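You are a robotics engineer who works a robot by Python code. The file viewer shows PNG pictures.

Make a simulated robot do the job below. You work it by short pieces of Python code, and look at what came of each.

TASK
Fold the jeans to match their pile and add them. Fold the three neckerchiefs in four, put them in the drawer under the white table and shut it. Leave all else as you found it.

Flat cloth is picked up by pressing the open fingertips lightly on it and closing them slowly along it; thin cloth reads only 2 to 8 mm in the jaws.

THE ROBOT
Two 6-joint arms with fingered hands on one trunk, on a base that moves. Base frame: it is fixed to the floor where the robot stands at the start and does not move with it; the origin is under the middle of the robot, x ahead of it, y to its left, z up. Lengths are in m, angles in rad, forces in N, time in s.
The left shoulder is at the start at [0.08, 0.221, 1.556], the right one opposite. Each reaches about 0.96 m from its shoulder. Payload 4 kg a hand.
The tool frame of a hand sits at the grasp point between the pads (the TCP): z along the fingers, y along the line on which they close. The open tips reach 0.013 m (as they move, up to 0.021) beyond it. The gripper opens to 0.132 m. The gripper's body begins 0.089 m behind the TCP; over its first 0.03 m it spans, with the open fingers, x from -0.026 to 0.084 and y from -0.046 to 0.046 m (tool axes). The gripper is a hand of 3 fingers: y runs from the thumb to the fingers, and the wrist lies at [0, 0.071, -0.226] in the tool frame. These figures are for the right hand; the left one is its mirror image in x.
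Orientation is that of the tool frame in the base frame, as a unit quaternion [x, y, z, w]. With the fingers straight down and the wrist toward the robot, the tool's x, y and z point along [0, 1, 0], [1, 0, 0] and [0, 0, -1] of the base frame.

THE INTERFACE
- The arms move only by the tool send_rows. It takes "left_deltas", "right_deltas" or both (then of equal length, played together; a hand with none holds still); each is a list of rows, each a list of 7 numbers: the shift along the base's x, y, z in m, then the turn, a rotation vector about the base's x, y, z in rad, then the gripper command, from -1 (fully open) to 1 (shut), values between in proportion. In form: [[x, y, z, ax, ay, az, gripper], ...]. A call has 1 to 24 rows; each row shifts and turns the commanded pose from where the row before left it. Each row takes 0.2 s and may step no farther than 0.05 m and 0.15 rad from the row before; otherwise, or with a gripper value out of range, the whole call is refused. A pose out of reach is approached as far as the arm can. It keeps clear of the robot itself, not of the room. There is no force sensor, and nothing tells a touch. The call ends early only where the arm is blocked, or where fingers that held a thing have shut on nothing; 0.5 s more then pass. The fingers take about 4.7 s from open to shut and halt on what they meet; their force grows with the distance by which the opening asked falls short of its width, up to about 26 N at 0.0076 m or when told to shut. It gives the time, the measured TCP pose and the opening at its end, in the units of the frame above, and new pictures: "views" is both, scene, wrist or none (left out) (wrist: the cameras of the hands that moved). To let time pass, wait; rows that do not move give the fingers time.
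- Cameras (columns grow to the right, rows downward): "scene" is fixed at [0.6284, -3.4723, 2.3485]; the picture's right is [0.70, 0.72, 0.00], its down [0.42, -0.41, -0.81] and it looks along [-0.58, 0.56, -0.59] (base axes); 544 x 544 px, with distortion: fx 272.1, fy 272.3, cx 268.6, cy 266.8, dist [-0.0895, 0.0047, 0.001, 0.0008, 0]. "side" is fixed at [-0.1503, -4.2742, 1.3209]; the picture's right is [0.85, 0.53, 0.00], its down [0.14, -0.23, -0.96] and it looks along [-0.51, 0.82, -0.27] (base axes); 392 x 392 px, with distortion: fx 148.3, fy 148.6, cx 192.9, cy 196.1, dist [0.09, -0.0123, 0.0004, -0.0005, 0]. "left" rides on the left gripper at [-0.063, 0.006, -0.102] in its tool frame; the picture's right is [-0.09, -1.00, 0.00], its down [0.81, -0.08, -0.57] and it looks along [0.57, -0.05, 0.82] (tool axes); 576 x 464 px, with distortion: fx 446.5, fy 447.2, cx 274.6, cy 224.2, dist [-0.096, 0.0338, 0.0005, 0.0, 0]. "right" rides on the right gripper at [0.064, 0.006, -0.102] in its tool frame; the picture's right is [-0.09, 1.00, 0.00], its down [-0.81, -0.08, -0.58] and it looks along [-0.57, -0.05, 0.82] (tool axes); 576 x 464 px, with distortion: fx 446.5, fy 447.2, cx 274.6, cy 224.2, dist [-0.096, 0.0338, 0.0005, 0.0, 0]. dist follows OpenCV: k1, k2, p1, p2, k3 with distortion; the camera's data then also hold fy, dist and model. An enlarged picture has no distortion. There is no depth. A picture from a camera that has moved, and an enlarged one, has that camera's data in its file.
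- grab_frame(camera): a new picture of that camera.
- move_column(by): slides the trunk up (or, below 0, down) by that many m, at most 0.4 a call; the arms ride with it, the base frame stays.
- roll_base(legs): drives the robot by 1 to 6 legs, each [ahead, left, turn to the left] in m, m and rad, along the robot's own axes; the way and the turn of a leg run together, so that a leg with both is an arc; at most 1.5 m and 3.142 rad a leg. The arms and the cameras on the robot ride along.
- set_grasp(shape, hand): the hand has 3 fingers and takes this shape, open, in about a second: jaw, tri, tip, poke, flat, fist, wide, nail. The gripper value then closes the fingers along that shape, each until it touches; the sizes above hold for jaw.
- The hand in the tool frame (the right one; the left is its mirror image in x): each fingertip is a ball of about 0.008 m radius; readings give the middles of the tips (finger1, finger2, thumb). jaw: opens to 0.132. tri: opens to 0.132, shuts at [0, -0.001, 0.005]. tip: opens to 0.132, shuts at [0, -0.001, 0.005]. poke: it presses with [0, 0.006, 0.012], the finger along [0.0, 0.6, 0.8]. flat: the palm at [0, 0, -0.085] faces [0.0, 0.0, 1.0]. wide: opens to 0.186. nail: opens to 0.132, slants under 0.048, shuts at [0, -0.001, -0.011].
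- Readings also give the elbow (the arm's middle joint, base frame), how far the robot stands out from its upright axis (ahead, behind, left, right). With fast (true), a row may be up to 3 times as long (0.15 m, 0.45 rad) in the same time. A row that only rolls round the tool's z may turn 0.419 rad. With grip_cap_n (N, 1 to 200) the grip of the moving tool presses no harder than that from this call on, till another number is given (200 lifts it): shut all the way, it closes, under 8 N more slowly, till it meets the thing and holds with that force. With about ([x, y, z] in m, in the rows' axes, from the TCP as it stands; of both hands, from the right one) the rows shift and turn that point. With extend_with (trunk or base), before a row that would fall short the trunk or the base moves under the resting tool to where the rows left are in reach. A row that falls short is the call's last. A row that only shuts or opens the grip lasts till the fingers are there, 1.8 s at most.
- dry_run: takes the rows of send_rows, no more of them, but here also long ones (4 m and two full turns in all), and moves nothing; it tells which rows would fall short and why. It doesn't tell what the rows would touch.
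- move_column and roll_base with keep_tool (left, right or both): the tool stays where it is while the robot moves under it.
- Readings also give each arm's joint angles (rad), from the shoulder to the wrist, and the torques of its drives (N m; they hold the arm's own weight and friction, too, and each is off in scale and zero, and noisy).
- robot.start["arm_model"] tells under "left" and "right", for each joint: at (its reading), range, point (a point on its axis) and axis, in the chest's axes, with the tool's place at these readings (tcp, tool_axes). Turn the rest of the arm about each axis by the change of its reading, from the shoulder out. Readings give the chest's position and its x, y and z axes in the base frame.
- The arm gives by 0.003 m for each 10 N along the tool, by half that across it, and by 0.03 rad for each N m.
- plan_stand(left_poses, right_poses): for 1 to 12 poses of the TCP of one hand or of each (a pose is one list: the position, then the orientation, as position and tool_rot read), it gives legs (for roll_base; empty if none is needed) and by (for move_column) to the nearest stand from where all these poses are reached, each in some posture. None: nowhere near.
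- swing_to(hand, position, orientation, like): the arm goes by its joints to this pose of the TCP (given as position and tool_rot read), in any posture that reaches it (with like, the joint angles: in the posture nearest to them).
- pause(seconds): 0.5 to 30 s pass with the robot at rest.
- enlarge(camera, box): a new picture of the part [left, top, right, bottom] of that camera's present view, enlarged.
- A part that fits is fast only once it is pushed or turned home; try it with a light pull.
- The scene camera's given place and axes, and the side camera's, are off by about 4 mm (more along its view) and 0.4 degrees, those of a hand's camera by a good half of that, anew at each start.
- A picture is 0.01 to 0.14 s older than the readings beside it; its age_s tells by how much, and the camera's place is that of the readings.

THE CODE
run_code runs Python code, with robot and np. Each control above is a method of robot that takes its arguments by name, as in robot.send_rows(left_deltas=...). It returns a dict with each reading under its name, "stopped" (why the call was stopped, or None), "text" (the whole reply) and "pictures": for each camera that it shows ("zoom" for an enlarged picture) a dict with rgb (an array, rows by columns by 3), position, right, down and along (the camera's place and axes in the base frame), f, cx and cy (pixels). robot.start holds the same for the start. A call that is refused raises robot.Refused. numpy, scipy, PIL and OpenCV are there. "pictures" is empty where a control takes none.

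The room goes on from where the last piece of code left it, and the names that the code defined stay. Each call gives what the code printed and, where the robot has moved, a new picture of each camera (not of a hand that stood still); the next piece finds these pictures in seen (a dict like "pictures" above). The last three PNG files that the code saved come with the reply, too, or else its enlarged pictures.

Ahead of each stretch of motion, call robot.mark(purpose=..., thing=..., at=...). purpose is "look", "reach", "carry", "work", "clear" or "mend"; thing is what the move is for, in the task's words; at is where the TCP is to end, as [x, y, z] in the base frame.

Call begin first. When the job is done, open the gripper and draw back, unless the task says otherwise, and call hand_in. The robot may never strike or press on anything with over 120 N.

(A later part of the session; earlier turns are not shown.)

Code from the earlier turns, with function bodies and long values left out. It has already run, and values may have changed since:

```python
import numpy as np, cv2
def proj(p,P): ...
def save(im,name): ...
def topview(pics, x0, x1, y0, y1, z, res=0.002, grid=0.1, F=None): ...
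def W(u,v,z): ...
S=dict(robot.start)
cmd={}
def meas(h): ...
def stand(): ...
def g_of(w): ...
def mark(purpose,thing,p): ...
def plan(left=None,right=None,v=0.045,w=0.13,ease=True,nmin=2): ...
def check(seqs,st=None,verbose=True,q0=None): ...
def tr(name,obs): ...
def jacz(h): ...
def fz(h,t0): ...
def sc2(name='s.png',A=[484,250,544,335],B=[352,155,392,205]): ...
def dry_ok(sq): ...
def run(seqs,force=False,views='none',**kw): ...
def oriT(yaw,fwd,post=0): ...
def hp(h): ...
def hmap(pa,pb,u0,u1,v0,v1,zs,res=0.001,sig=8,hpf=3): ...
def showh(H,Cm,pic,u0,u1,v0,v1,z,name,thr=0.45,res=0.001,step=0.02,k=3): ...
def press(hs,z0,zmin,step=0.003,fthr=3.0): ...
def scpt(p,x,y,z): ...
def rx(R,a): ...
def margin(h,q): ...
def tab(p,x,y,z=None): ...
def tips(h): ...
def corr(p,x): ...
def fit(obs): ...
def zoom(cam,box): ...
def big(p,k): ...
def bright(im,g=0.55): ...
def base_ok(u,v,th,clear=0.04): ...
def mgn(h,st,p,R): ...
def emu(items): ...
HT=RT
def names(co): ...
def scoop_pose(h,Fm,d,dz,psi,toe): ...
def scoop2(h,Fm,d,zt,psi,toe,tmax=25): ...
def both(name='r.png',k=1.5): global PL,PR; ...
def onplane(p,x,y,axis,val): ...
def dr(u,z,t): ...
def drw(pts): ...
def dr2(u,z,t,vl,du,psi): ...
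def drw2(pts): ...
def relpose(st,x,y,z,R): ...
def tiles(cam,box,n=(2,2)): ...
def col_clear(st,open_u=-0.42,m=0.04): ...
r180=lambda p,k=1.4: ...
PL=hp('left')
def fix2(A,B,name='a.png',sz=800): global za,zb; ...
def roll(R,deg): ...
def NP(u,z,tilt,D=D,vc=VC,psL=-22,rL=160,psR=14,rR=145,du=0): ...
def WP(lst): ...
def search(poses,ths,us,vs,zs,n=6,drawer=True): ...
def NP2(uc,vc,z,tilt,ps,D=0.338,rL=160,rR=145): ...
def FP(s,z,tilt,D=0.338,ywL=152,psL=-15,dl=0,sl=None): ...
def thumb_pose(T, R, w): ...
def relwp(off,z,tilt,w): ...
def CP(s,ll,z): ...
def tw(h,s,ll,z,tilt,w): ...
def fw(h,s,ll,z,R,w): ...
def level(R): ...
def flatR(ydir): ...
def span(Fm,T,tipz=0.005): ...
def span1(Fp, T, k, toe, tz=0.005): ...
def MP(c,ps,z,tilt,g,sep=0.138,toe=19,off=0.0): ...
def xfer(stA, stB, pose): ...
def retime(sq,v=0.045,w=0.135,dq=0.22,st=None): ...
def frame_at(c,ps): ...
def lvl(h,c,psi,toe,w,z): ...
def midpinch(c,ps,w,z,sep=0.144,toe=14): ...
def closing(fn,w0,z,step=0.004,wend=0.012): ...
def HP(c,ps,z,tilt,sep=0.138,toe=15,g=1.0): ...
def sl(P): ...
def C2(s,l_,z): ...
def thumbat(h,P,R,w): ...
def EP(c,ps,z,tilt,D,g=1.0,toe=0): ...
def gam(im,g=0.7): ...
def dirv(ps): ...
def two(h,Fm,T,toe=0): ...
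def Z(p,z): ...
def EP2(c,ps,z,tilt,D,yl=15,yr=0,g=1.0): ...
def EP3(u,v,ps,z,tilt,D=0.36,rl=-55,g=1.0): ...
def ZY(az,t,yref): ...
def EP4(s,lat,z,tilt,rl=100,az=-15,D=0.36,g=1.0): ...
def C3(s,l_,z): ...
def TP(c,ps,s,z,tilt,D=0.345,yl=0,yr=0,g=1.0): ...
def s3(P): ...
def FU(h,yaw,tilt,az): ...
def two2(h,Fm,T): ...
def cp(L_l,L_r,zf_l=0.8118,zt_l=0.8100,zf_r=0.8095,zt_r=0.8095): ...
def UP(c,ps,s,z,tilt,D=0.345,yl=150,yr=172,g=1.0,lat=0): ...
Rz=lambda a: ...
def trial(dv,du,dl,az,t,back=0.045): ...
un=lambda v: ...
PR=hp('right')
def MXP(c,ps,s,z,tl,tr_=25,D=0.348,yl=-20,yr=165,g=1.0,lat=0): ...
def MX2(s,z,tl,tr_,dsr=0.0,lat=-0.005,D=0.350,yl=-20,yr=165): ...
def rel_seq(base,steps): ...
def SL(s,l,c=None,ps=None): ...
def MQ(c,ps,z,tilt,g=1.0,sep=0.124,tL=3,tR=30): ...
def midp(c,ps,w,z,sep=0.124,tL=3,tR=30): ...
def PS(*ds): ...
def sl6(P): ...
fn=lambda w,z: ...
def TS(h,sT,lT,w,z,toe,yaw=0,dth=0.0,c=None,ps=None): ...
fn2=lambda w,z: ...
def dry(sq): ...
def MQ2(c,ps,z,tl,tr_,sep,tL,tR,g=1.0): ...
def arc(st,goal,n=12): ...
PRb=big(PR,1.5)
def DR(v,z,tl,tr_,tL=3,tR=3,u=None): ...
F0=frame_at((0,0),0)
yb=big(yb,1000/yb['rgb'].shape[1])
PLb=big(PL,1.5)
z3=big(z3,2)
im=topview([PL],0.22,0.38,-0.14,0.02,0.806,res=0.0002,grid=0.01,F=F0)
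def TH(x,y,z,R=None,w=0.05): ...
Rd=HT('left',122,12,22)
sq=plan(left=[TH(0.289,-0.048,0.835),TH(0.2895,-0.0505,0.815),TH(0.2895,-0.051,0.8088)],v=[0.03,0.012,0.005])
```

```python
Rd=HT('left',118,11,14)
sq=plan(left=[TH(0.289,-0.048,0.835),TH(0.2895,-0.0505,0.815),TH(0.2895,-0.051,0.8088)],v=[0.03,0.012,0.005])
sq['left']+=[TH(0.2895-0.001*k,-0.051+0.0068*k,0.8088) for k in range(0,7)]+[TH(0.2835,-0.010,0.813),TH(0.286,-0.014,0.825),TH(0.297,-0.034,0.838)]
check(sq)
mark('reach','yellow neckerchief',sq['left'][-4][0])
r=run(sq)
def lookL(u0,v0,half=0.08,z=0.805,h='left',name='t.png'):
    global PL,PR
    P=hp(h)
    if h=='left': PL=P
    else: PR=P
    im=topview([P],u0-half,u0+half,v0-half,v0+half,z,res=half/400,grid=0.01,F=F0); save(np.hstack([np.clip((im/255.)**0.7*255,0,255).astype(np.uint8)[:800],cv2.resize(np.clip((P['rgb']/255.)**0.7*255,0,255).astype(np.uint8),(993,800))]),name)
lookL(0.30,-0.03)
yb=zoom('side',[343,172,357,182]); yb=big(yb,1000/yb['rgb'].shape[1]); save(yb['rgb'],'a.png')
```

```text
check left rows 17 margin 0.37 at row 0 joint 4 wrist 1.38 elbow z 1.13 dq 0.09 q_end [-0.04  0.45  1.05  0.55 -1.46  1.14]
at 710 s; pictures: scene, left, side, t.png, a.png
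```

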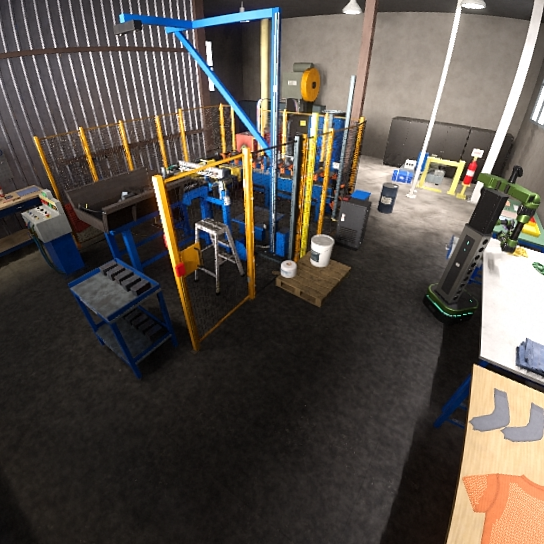

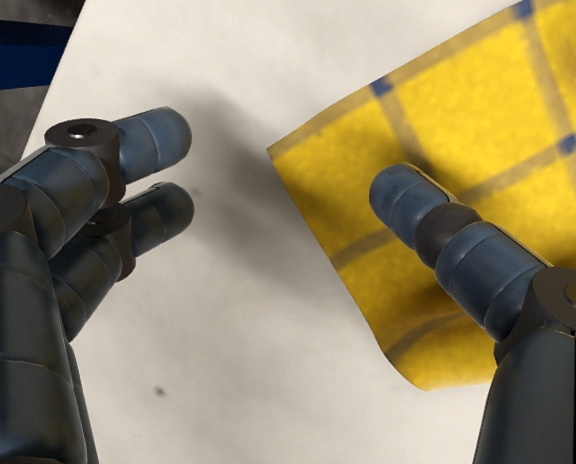

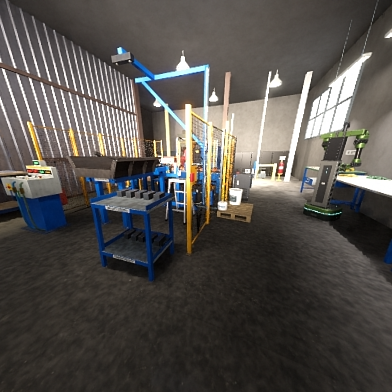

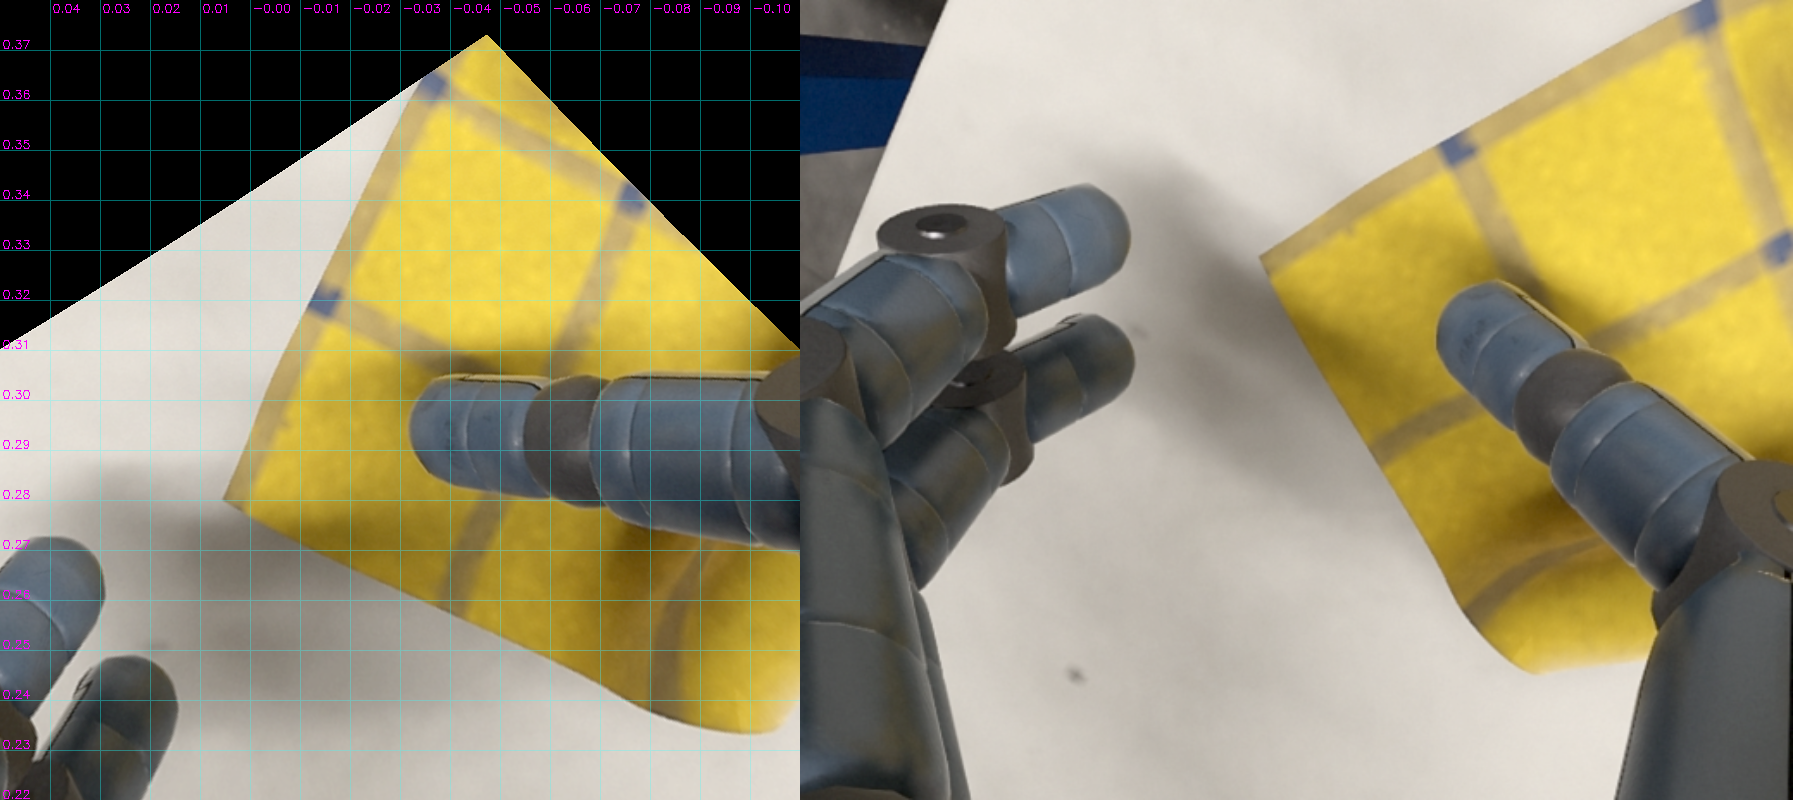

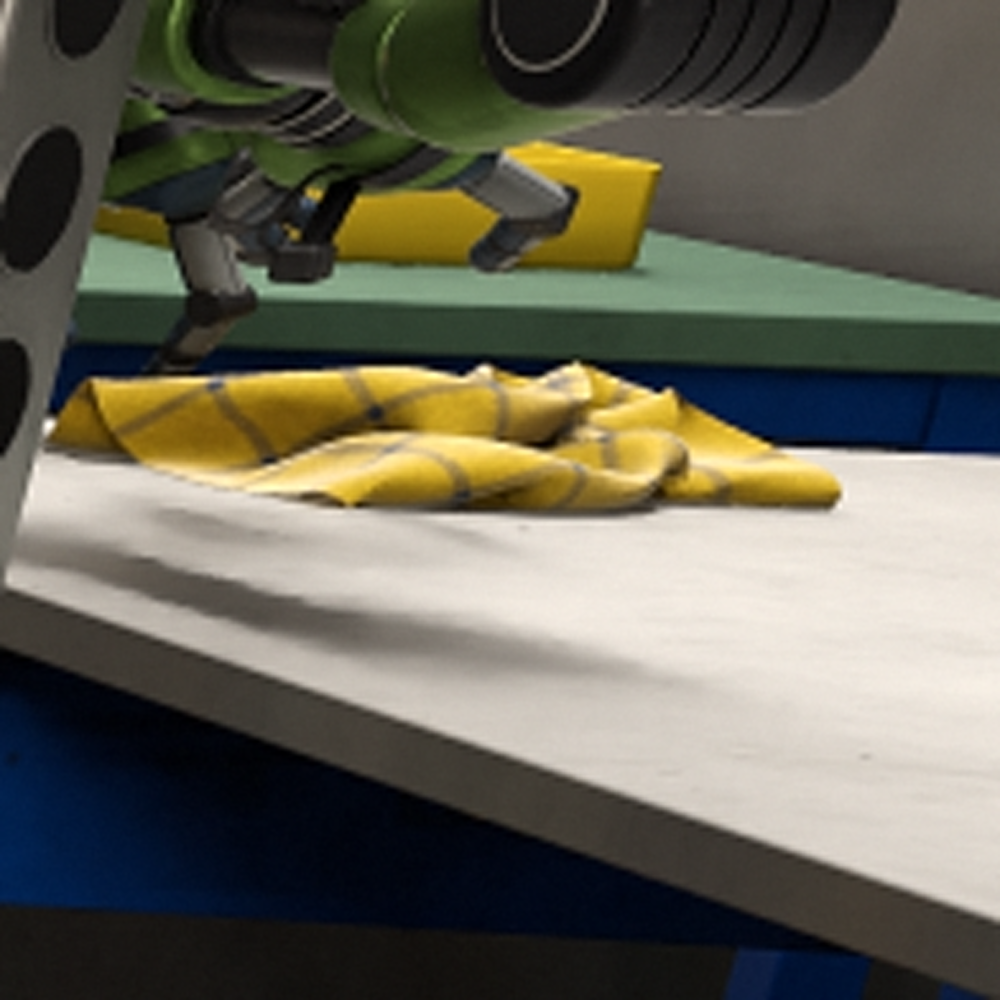

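```python
def FS(h,Fp,psi,w,z,toe,k=None,dth=0.0):
    """the lower finger rests at Fp (height z), thumb level with it (dth lower)"""
    L=w+0.017; t=np.degrees(np.arcsin(min(0.3,(0.012*np.sin(np.radians(abs(toe)))+0.001+dth)/L)))
    R=HT(h,psi,t,toe); 
    if k is None: k=(1 if h=='left' else -1)*(1 if toe>=0 else -1)
    return (np.array([Fp[0],Fp[1],z])-R@np.array([k*0.012,L/2-0.0005,0.005]),R,g_of(w))
Cy=np.array([0.280,0.0055,0]); Fp=Cy+0.008*dirv(-70)
for toe in (3,6,9,12,15):
    print(toe,[round(float(mgn('left',stand(),*FS('left',Fp,112,w,0.8088,toe)[:2])[0]),2) for w in (0.024,0.008)])
p,R,g=FS('left',Fp,112,0.024,0.8088,9)
print([(p+R@np.array(t)).round(4) for t in ([0.012,0.02,0.005],[-0.012,0.02,0.005],[0,-0.0205,0.004])])
```

```text
3 [-9.0, -9.0]
6 [-0.14, -0.05]
9 [0.18, 0.22]
12 [0.32, 0.35]
15 [0.41, 0.45]
[array([ 0.2827, -0.002 ,  0.8088]), array([0.3048, 0.0066, 0.8125]), array([ 0.3088, -0.0353,  0.8088])]
at 710 s; pictures: none, as the robot has not moved
```

```python
f=lambda w,z: FS('left',Fp,114,w,z,10,dth=0.0003)
sq=plan(left=[f(0.023,0.826),f(0.023,0.815),f(0.023,0.8086)],v=[0.02,0.008,0.005])
sq['left']+=[f(w,0.8086) for w in (0.023,0.020,0.017,0.014,0.012)]
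e=f(0.007,0.8089); sq['left']+=[(e[0],e[1],1.0)]*3
check(sq)
r=run(sq,grip_cap_n=15)
print(S['left_grip_width'],np.round(tips('left'),4))
z3=zoom('left',[130,100,430,340]); save(np.clip((big(z3,1.6)['rgb']/255.)**0.7*255,0,255).astype(np.uint8),'z3.png')
```

```text
check left rows 14 margin 0.26 at row 5 joint 2 wrist 1.37 elbow z 1.15 dq 0.19 q_end [-0.04  0.63  0.65  0.59 -1.37  1.02]
0.0 [[ 0.3094  0.0013  0.8126]
 [ 0.2866 -0.0085  0.81  ]
 [ 0.2998 -0.0081  0.812 ]]
at 714 s; pictures: scene, left, side, z3.png
```

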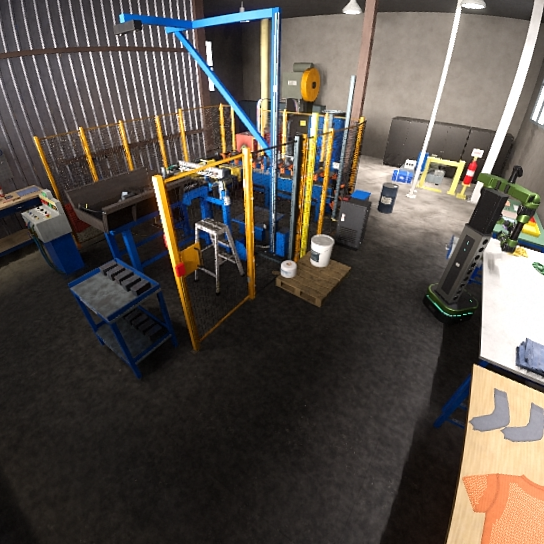

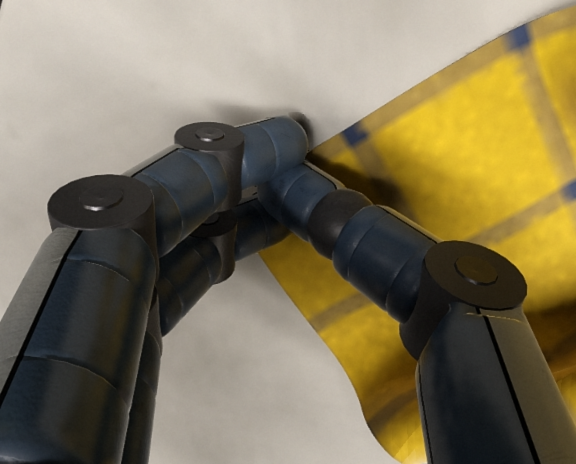

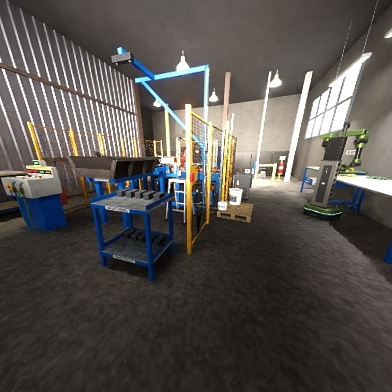

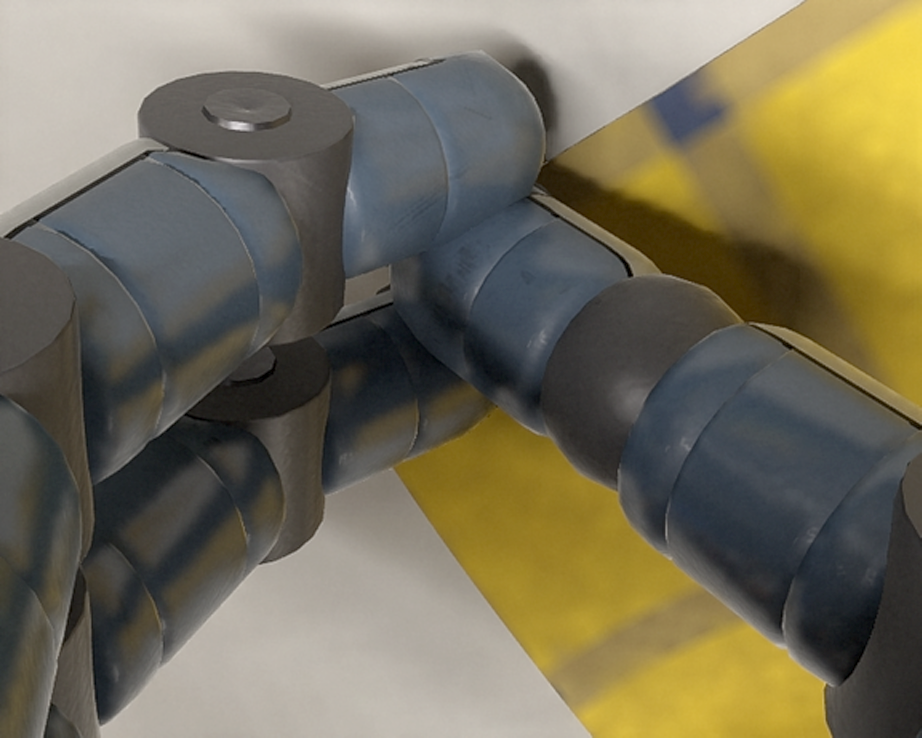

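```python
T0=Cy+0.035*dirv(-70); T1=np.array([0.040,-0.045,0])
def DG(f_,z=0.8084,w=0.05):
    T=T0*(1-f_)+T1*f_; return TH(T[0],T[1],z,HT('left',116+(172-116)*min(1,f_*1.15),9,14*(1-f_)),w)
p,R=cmd['left']
sq=plan(left=[(p+[0,0,0.008],R,g_of(0.03)),DG(0,0.820),DG(0,0.814),DG(0,0.8084)],v=[0.005,0.006,0.005,0.004])
fs=np.r_[0.015,np.linspace(0.05,0.5,10)]
sq['left']+=[DG(x) for x in fs]
check(sq); print(dry(sq))
print([round(float(mgn('left',stand(),*DG(x)[:2])[0]),2) for x in (0,0.3,0.6,1.0)])
print([round(float(mgn('left',stand(),*TH(0.031,-0.045,0.811,HT('left',172,t,0),0.02)[:2])[0]),2) for t in (0,-20,-40,-50)])
```

```text
check left rows 21 margin 0.32 at row 0 joint 2 wrist 1.38 elbow z 1.10 dq 0.07 q_end [ 0.13  0.16  1.38  0.54 -1.41  1.56]
[]
[0.51, 0.59, 0.61, 0.47]
[0.45, 0.46, 0.34, 0.24]
at 716 s; pictures: scene, side
```

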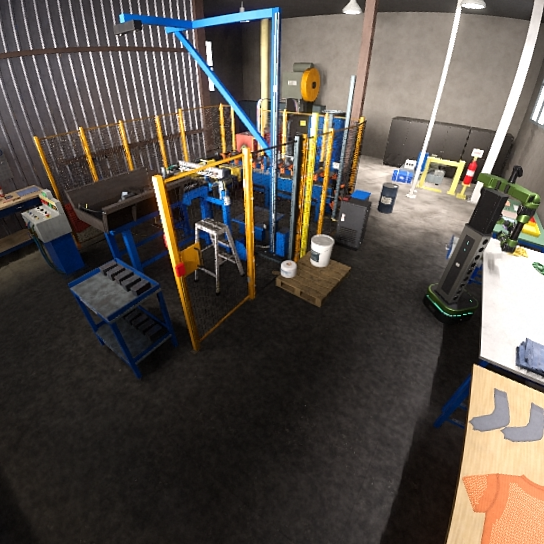

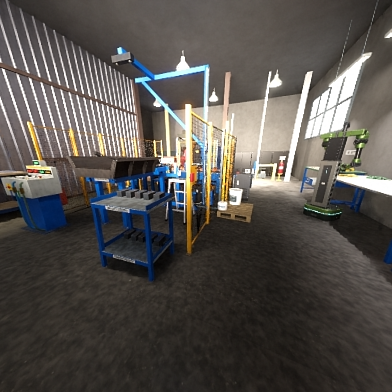

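```python
mark('mend','yellow neckerchief',DG(1.0)[0])
sq=plan(left=[(p+[0,0,0.008],R,g_of(0.05)),DG(0,0.820)],v=[0.005,0.006]); sq['left']+=[DG(0,0.820)]
sq['left']+=[DG(0,z) for z in (0.816,0.812,0.8095,0.8084)]+[DG(x) for x in fs]
r=run(sq)
print(S['left_grip_width'],np.round(tips('left'),4),(meas('left')[0]-cmd['left'][0]).round(4))
lookL(0.17,-0.04)
yb=zoom('side',[338,170,358,184]); yb=big(yb,1000/yb['rgb'].shape[1]); save(yb['rgb'],'a.png')
```

```text
0.0502 [[ 0.1183  0.0086  0.8213]
 [ 0.1051 -0.01    0.8182]
 [ 0.1681 -0.0355  0.812 ]] [0.0015 0.0004 0.0026]
at 722 s; pictures: scene, left, side, t.png, a.png
```

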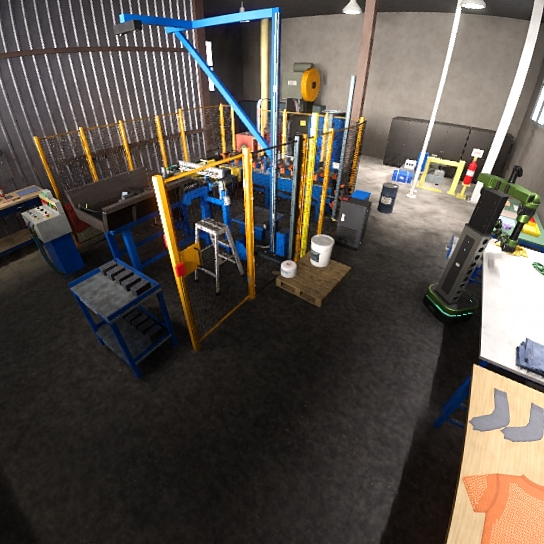

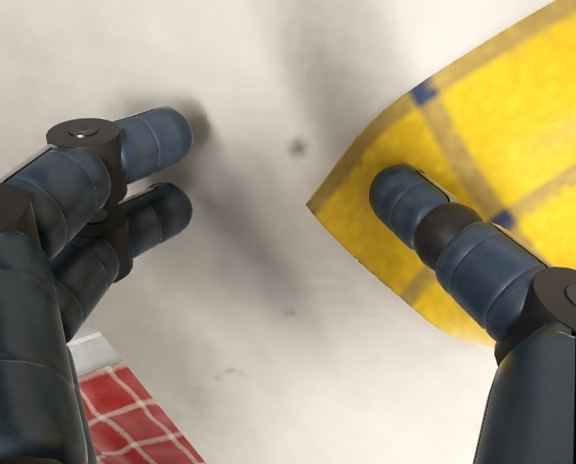

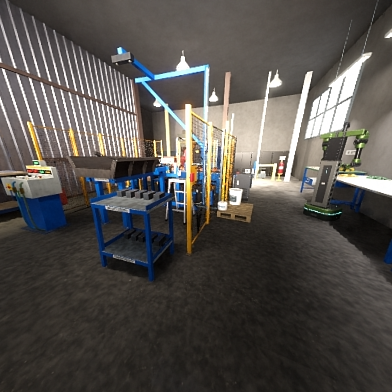

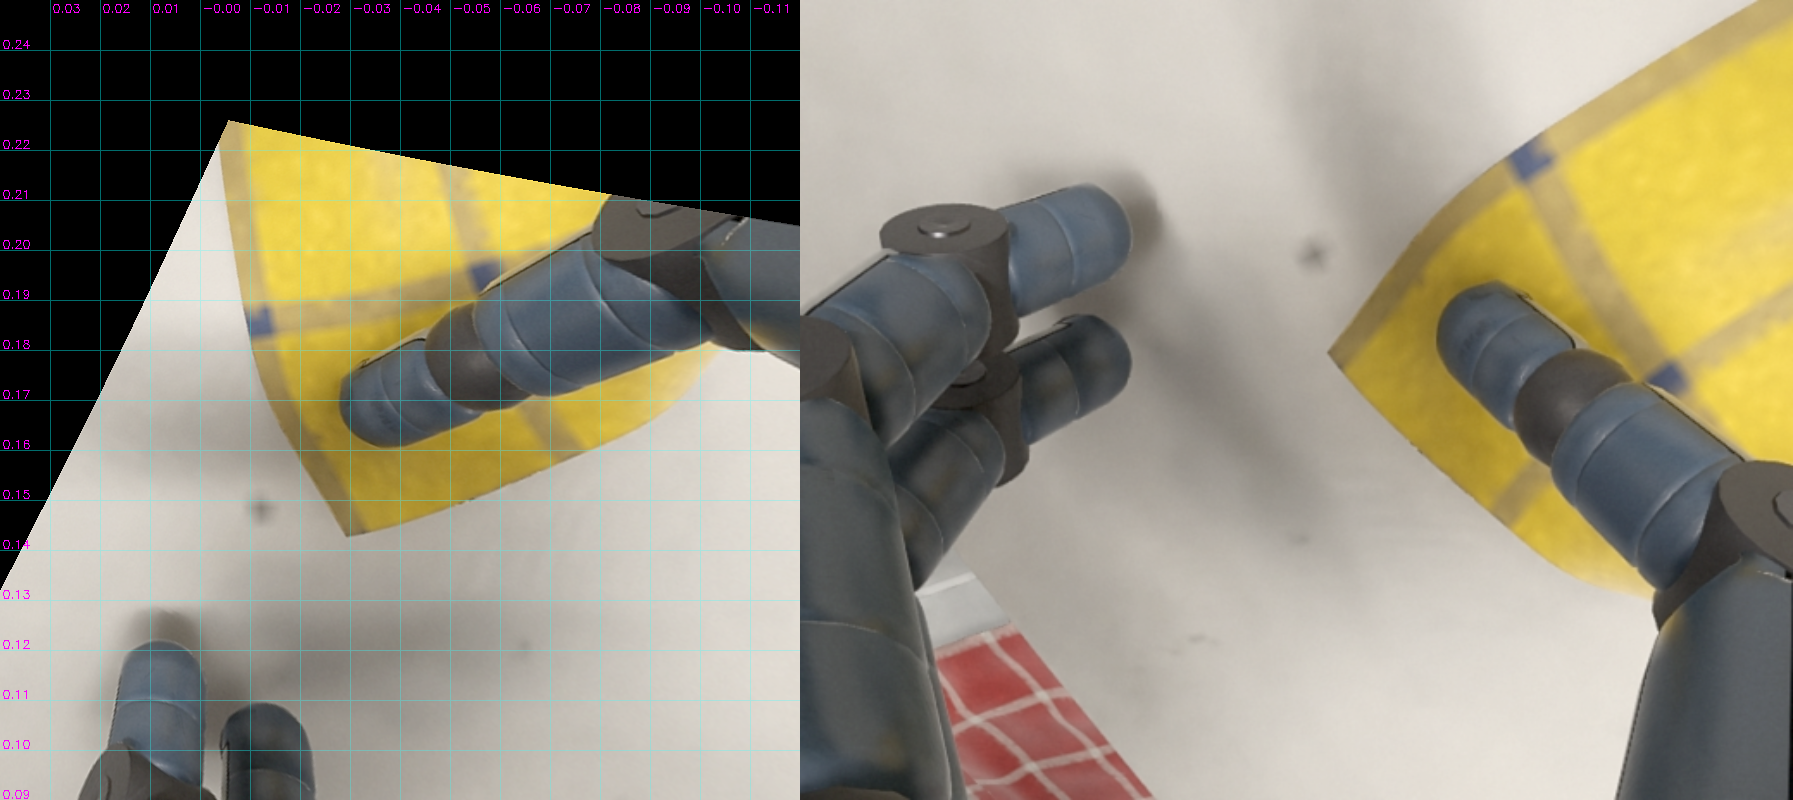

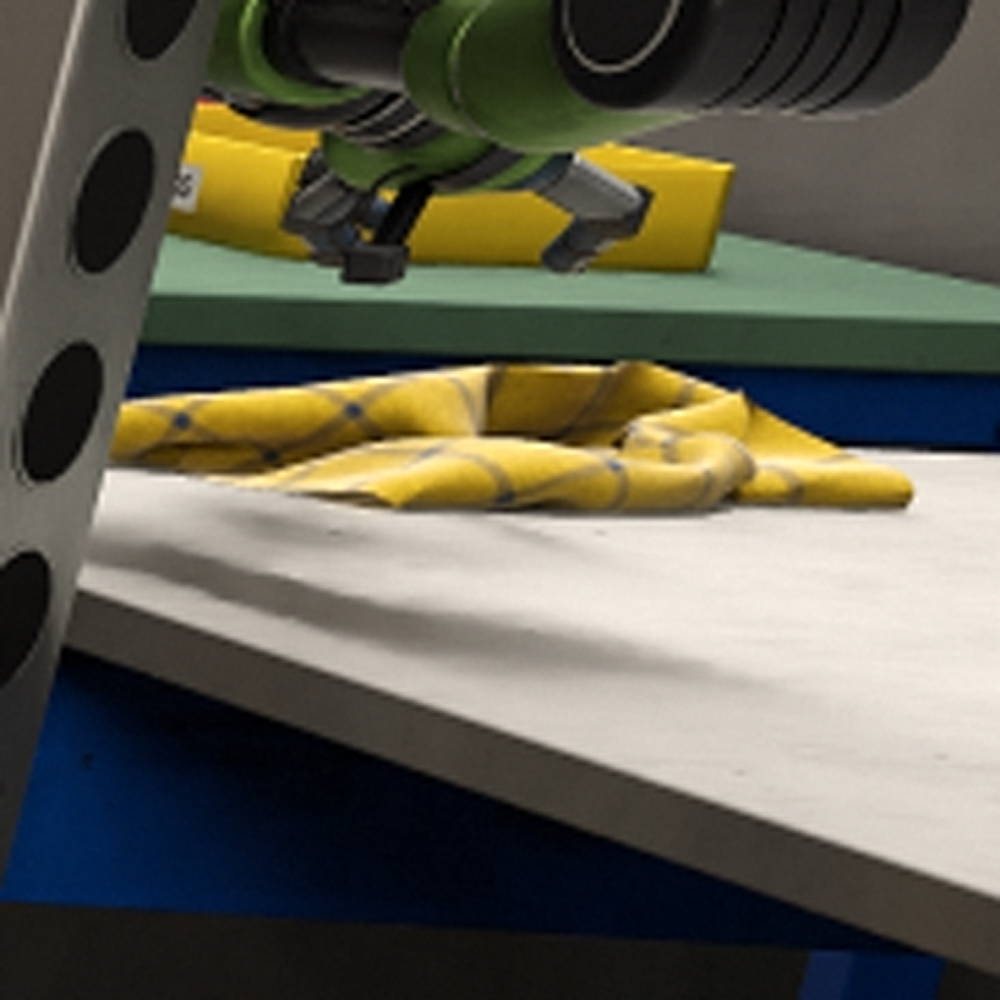

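```python
for cam in ('scene','side'):
    P=robot.grab_frame(camera=cam)['pictures'][cam]; print(cam,proj(P,W(0.15,-0.02,0.815)))
ya=zoom('scene',[492,238,508,254]); ya=big(ya,900/ya['rgb'].shape[1])
z3=zoom('left',[270,70,470,330]); z3=big(z3,900/z3['rgb'].shape[0])
save(np.hstack([ya['rgb'][:900],np.clip((z3['rgb'][:900]/255.)**0.9*255,0,255).astype(np.uint8)]),'a.png')
for z in (0.804,0.81,0.815,0.82,0.825,0.83):
    t=tab(PL,306,204,z); d=tab(PL,425,93,0.8045); t2=tab(PL,548,0,0.8045); print(z,t.round(4),np.linalg.norm(t-d).round(4),np.degrees(np.arctan2(*(d-t)[[1,0]])).round(1))
e1=tab(PL,414,90,0.8045); e2=tab(PL,553,0,0.8045); print(e1,e2,np.degrees(np.arctan2(*(e2-e1)[[1,0]])))
```

```text
scene [496.53047936 240.57294928]
side [331.94243497 175.24147901]
0.804 [ 0.1426 -0.0296  0.804 ] 0.0466 21.7
0.81 [ 0.1442 -0.0274  0.81  ] 0.0447 19.8
0.815 [ 0.1455 -0.0255  0.815 ] 0.0439 18.0
0.82 [ 0.1467 -0.0236  0.82  ] 0.0437 16.0
0.825 [ 0.148  -0.0217  0.825 ] 0.0442 13.9
0.83 [ 0.1493 -0.0199  0.83  ] 0.0453 11.6
[ 0.18358754 -0.01042042  0.8045    ] [ 0.22155797 -0.00352203  0.8045    ] 10.297069438788103
at 722 s; pictures: none, as the robot has not moved
```

```python
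ya=zoom('scene',[490,234,506,250]); print(ya['rgb'].shape,z3['rgb'].shape)
save(cv2.resize(ya['rgb'],(800,800)),'s1.png'); save(z3['rgb'],'s2.png')
```

```text
(544, 544, 3) (900, 1125, 3)
at 722 s; pictures: s1.png, s2.png
```

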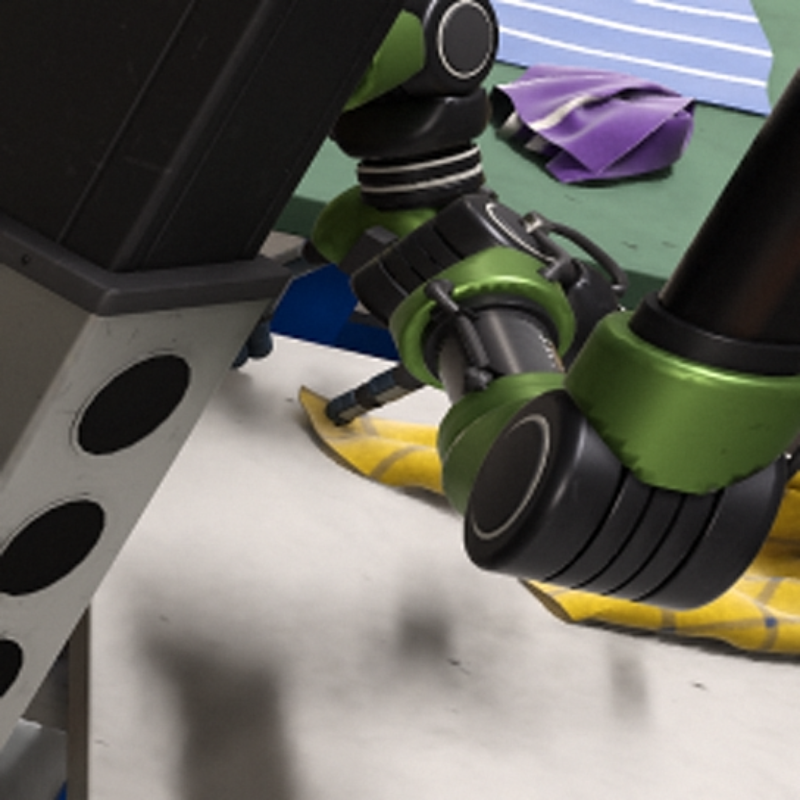

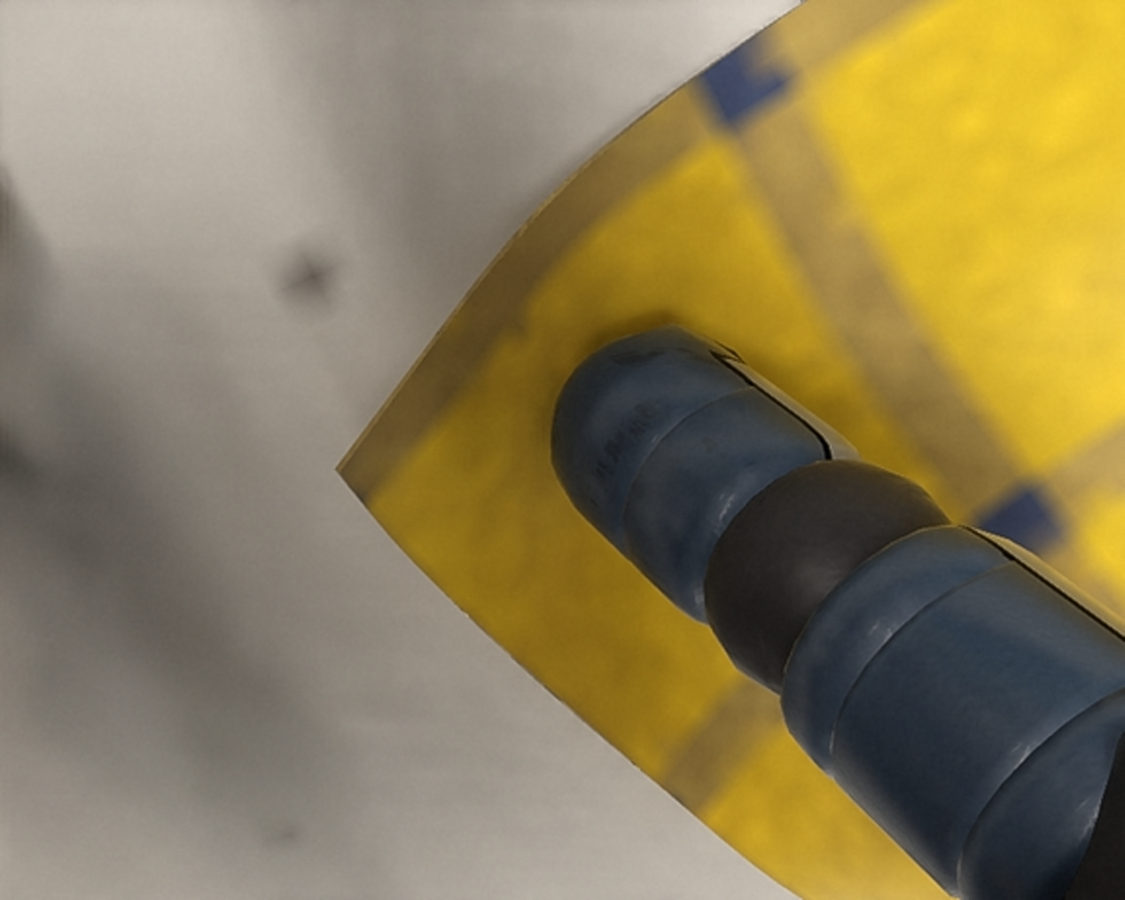

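```python
ya8=big(ya,800/544)
tr('tip',[(ya8,302,386),(PL,306,204)])
print(proj(ya8,W(*tips('left')[2])),proj(ya8,W(*tips('left')[0])),proj(ya8,W(*tips('left')[1])))
```

```text
tip [ 0.1418 -0.0235  0.8179] [0.0044, 0.0044]
[352.79884736 416.33126289] [267.21958422 355.36821913] [241.43790145 365.05399817]
at 722 s; pictures: none, as the robot has not moved
```

```python
Tq=T0*0.5+T1*0.5
def TC(w,z=0.8086,psi=158,dth=0.0012,T=None,toe=1):
    T=Tq if T is None else T
    L=w+0.017; t=np.degrees(np.arcsin((0.012*np.sin(np.radians(abs(toe)))+0.001+dth)/L))
    return TH(T[0],T[1],z,HT('left',psi,t,toe),w)
sq=plan(left=[TC(0.046)],w=0.07)
sq['left']+=[TC(w) for w in (0.041,0.036,0.031,0.026,0.021,0.017)]
check(sq)
mark('reach','yellow neckerchief',sq['left'][-1][0])
r=run(sq,grip_cap_n=12)
print(S['left_grip_width'],np.round(tips('left'),4))
z3=zoom('left',[130,100,430,340]); save(np.clip((big(z3,1.6)['rgb']/255.)**0.7*255,0,255).astype(np.uint8),'z3.png')
ya=zoom('scene',[490,234,506,250]); save(cv2.resize(ya['rgb'],(800,800)),'s1.png')
```

```text
check left rows 11 margin 0.60 at row 0 joint 4 wrist 1.36 elbow z 1.10 dq 0.03 q_end [ 0.14  0.2   1.32  0.61 -1.36  1.74]
0.0148 [[ 0.1466 -0.0153  0.8123]
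 [ 0.1389 -0.0384  0.8112]
 [ 0.1577 -0.0327  0.8122]]
at 726 s; pictures: scene, left, side, z3.png, s1.png
```

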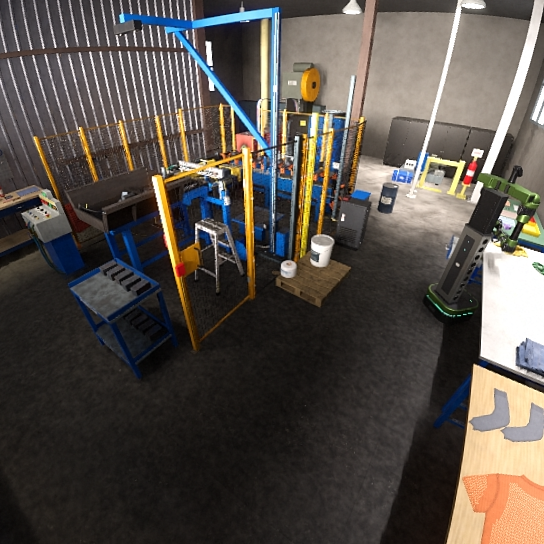

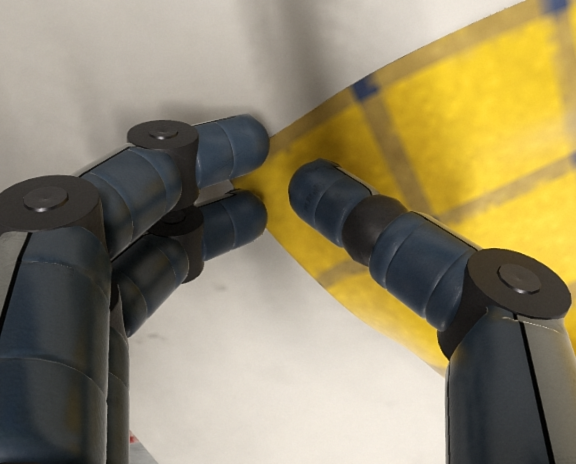

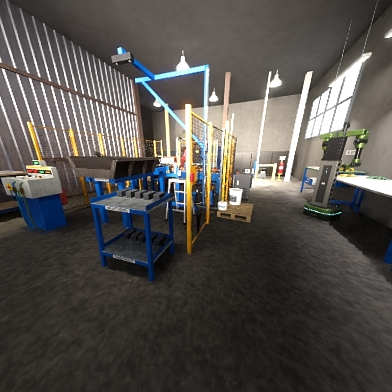

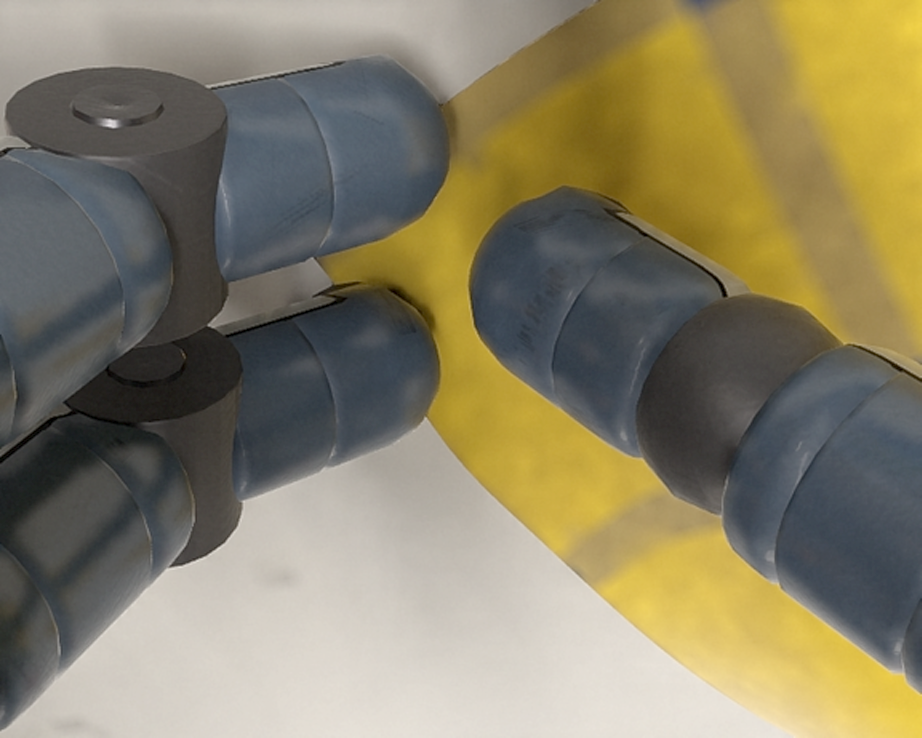

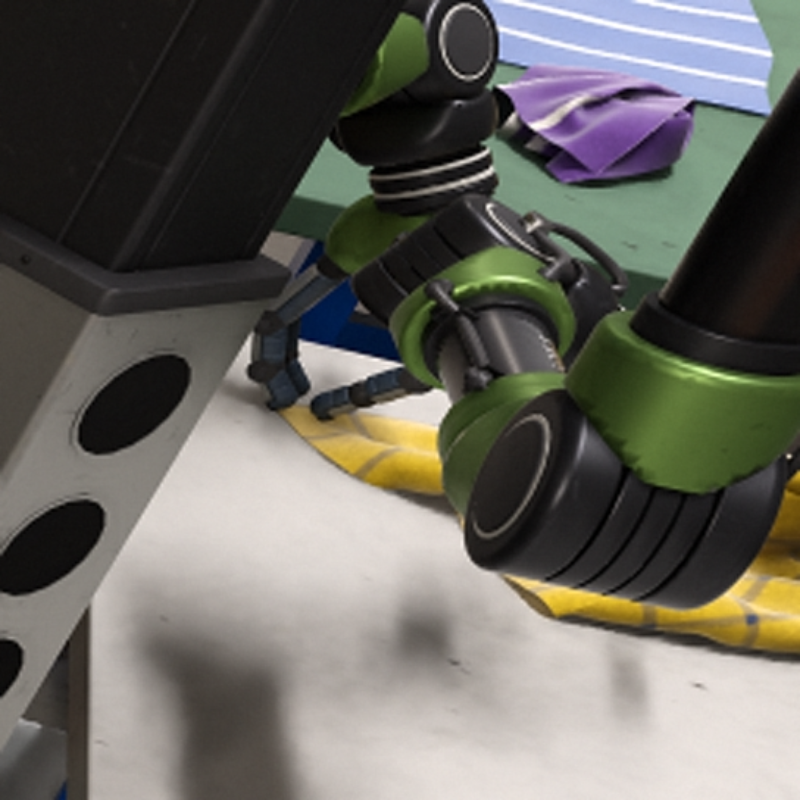

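```python
PL=hp('left')
def inter(a,b,c,d):
    a,b,c,d=[np.array(x)[:2] for x in (a,b,c,d)]; t=np.linalg.solve(np.column_stack([b-a,c-d]),c-a); return a+(b-a)*t[0]
zz=0.8045
tipy=inter(tab(PL,272,135,zz),tab(PL,353,86,zz),tab(PL,268,228,zz),tab(PL,232,184,zz)); print(tipy)
T2=np.array([tipy[0],tipy[1],0])+0.035*dirv(-30); print(T2)
T3=np.array([0.052,-0.030,0])
def DG2(f_,z=0.8084,w=0.05):
    T=T2*(1-f_)+T3*f_; return TH(T[0],T[1],z,HT('left',160+12*f_,9,0),w)
p,R=cmd['left']
sq=plan(left=[(p+[0,0,0.007],R,g_of(0.05)),DG2(0,0.817)],v=[0.005,0.008]); sq['left']+=[DG2(0,0.817)]
sq['left']+=[DG2(0,z) for z in (0.813,0.810,0.8084)]+[DG2(x) for x in np.r_[0.04,np.linspace(0.14,0.95,8),1.0]]
check(sq)
mark('mend','yellow neckerchief',DG2(1.0)[0])
r=run(sq)
print(S['left_grip_width'],np.round(tips('left'),4),(meas('left')[0]-cmd['left'][0]).round(4))
lookL(0.04,-0.04)
```

```text
[ 0.13595735 -0.02134603]
[ 0.16626824 -0.03884603  0.        ]
check left rows 19 margin 0.52 at row 18 joint 1 wrist 1.37 elbow z 1.09 dq 0.04 q_end [ 0.37  0.02  1.56  0.52 -1.44  1.81]
0.0497 [[-0.0102 -0.0094  0.8196]
 [-0.0136 -0.0322  0.8202]
 [ 0.0543 -0.0297  0.8113]] [0.0016 0.0002 0.0022]
at 730 s; pictures: scene, left, side, t.png
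```

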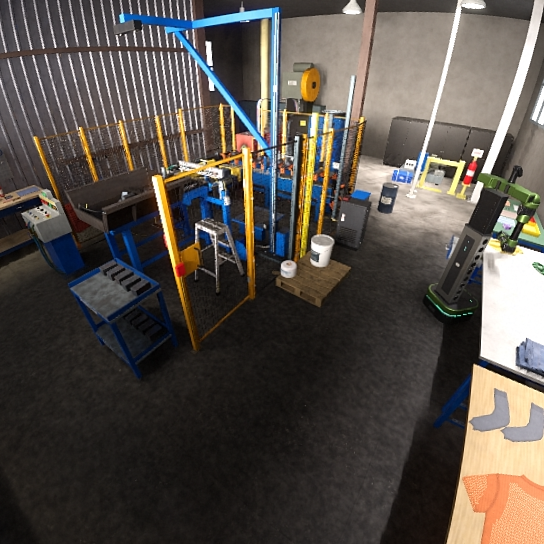

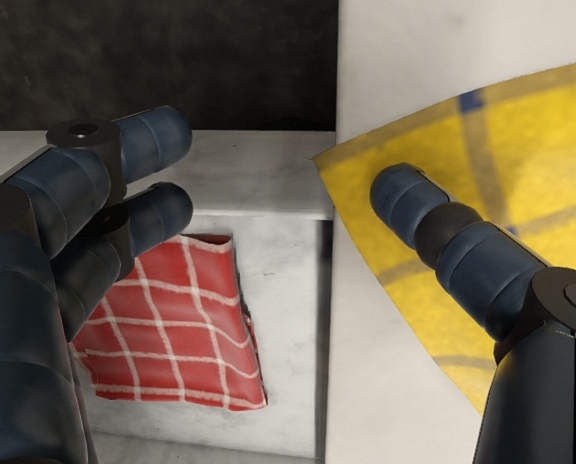

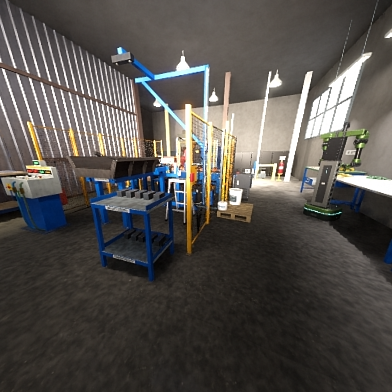

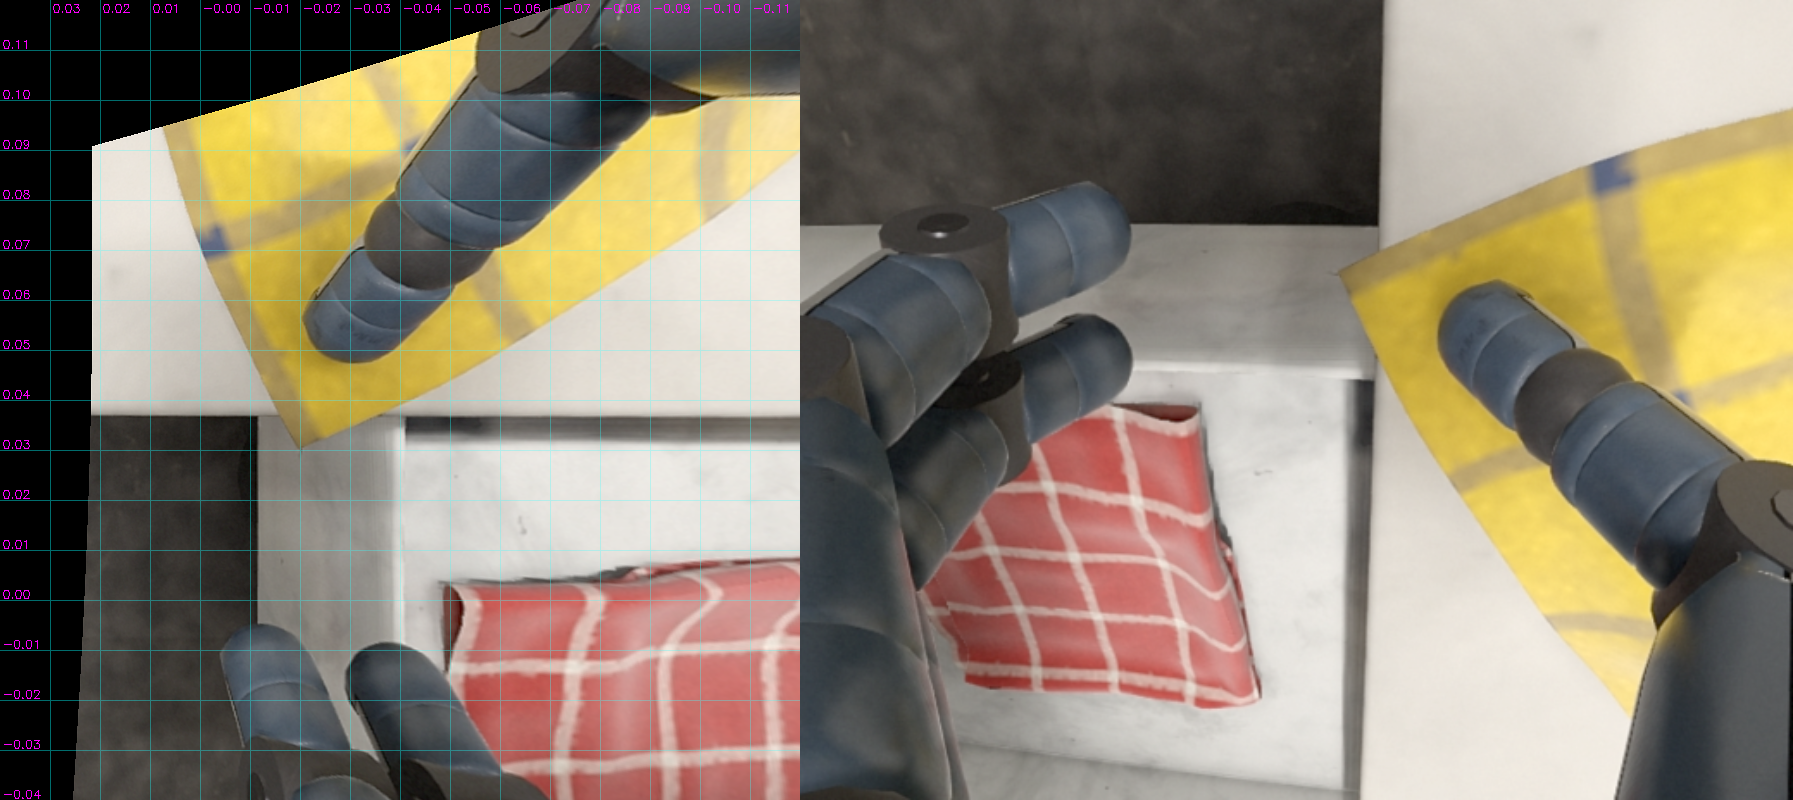

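```python
z3=zoom('left',[60,215,300,420]); save(big(z3,2)['rgb'],'z3.png')
save(topview([z3],-0.26,0.0,-0.42,-0.10,0.663,res=0.0003,grid=0.05,F=F0),'t.png')
print(tab(PL,334,200,0.803),tab(PL,339,20,0.803),tab(PL,327,440,0.803))
```

```text
[ 0.03697538 -0.03487358  0.803     ] [0.03727808 0.01707753 0.803     ] [ 0.03732552 -0.16998821  0.803     ]
at 730 s; pictures: z3.png, t.png
```

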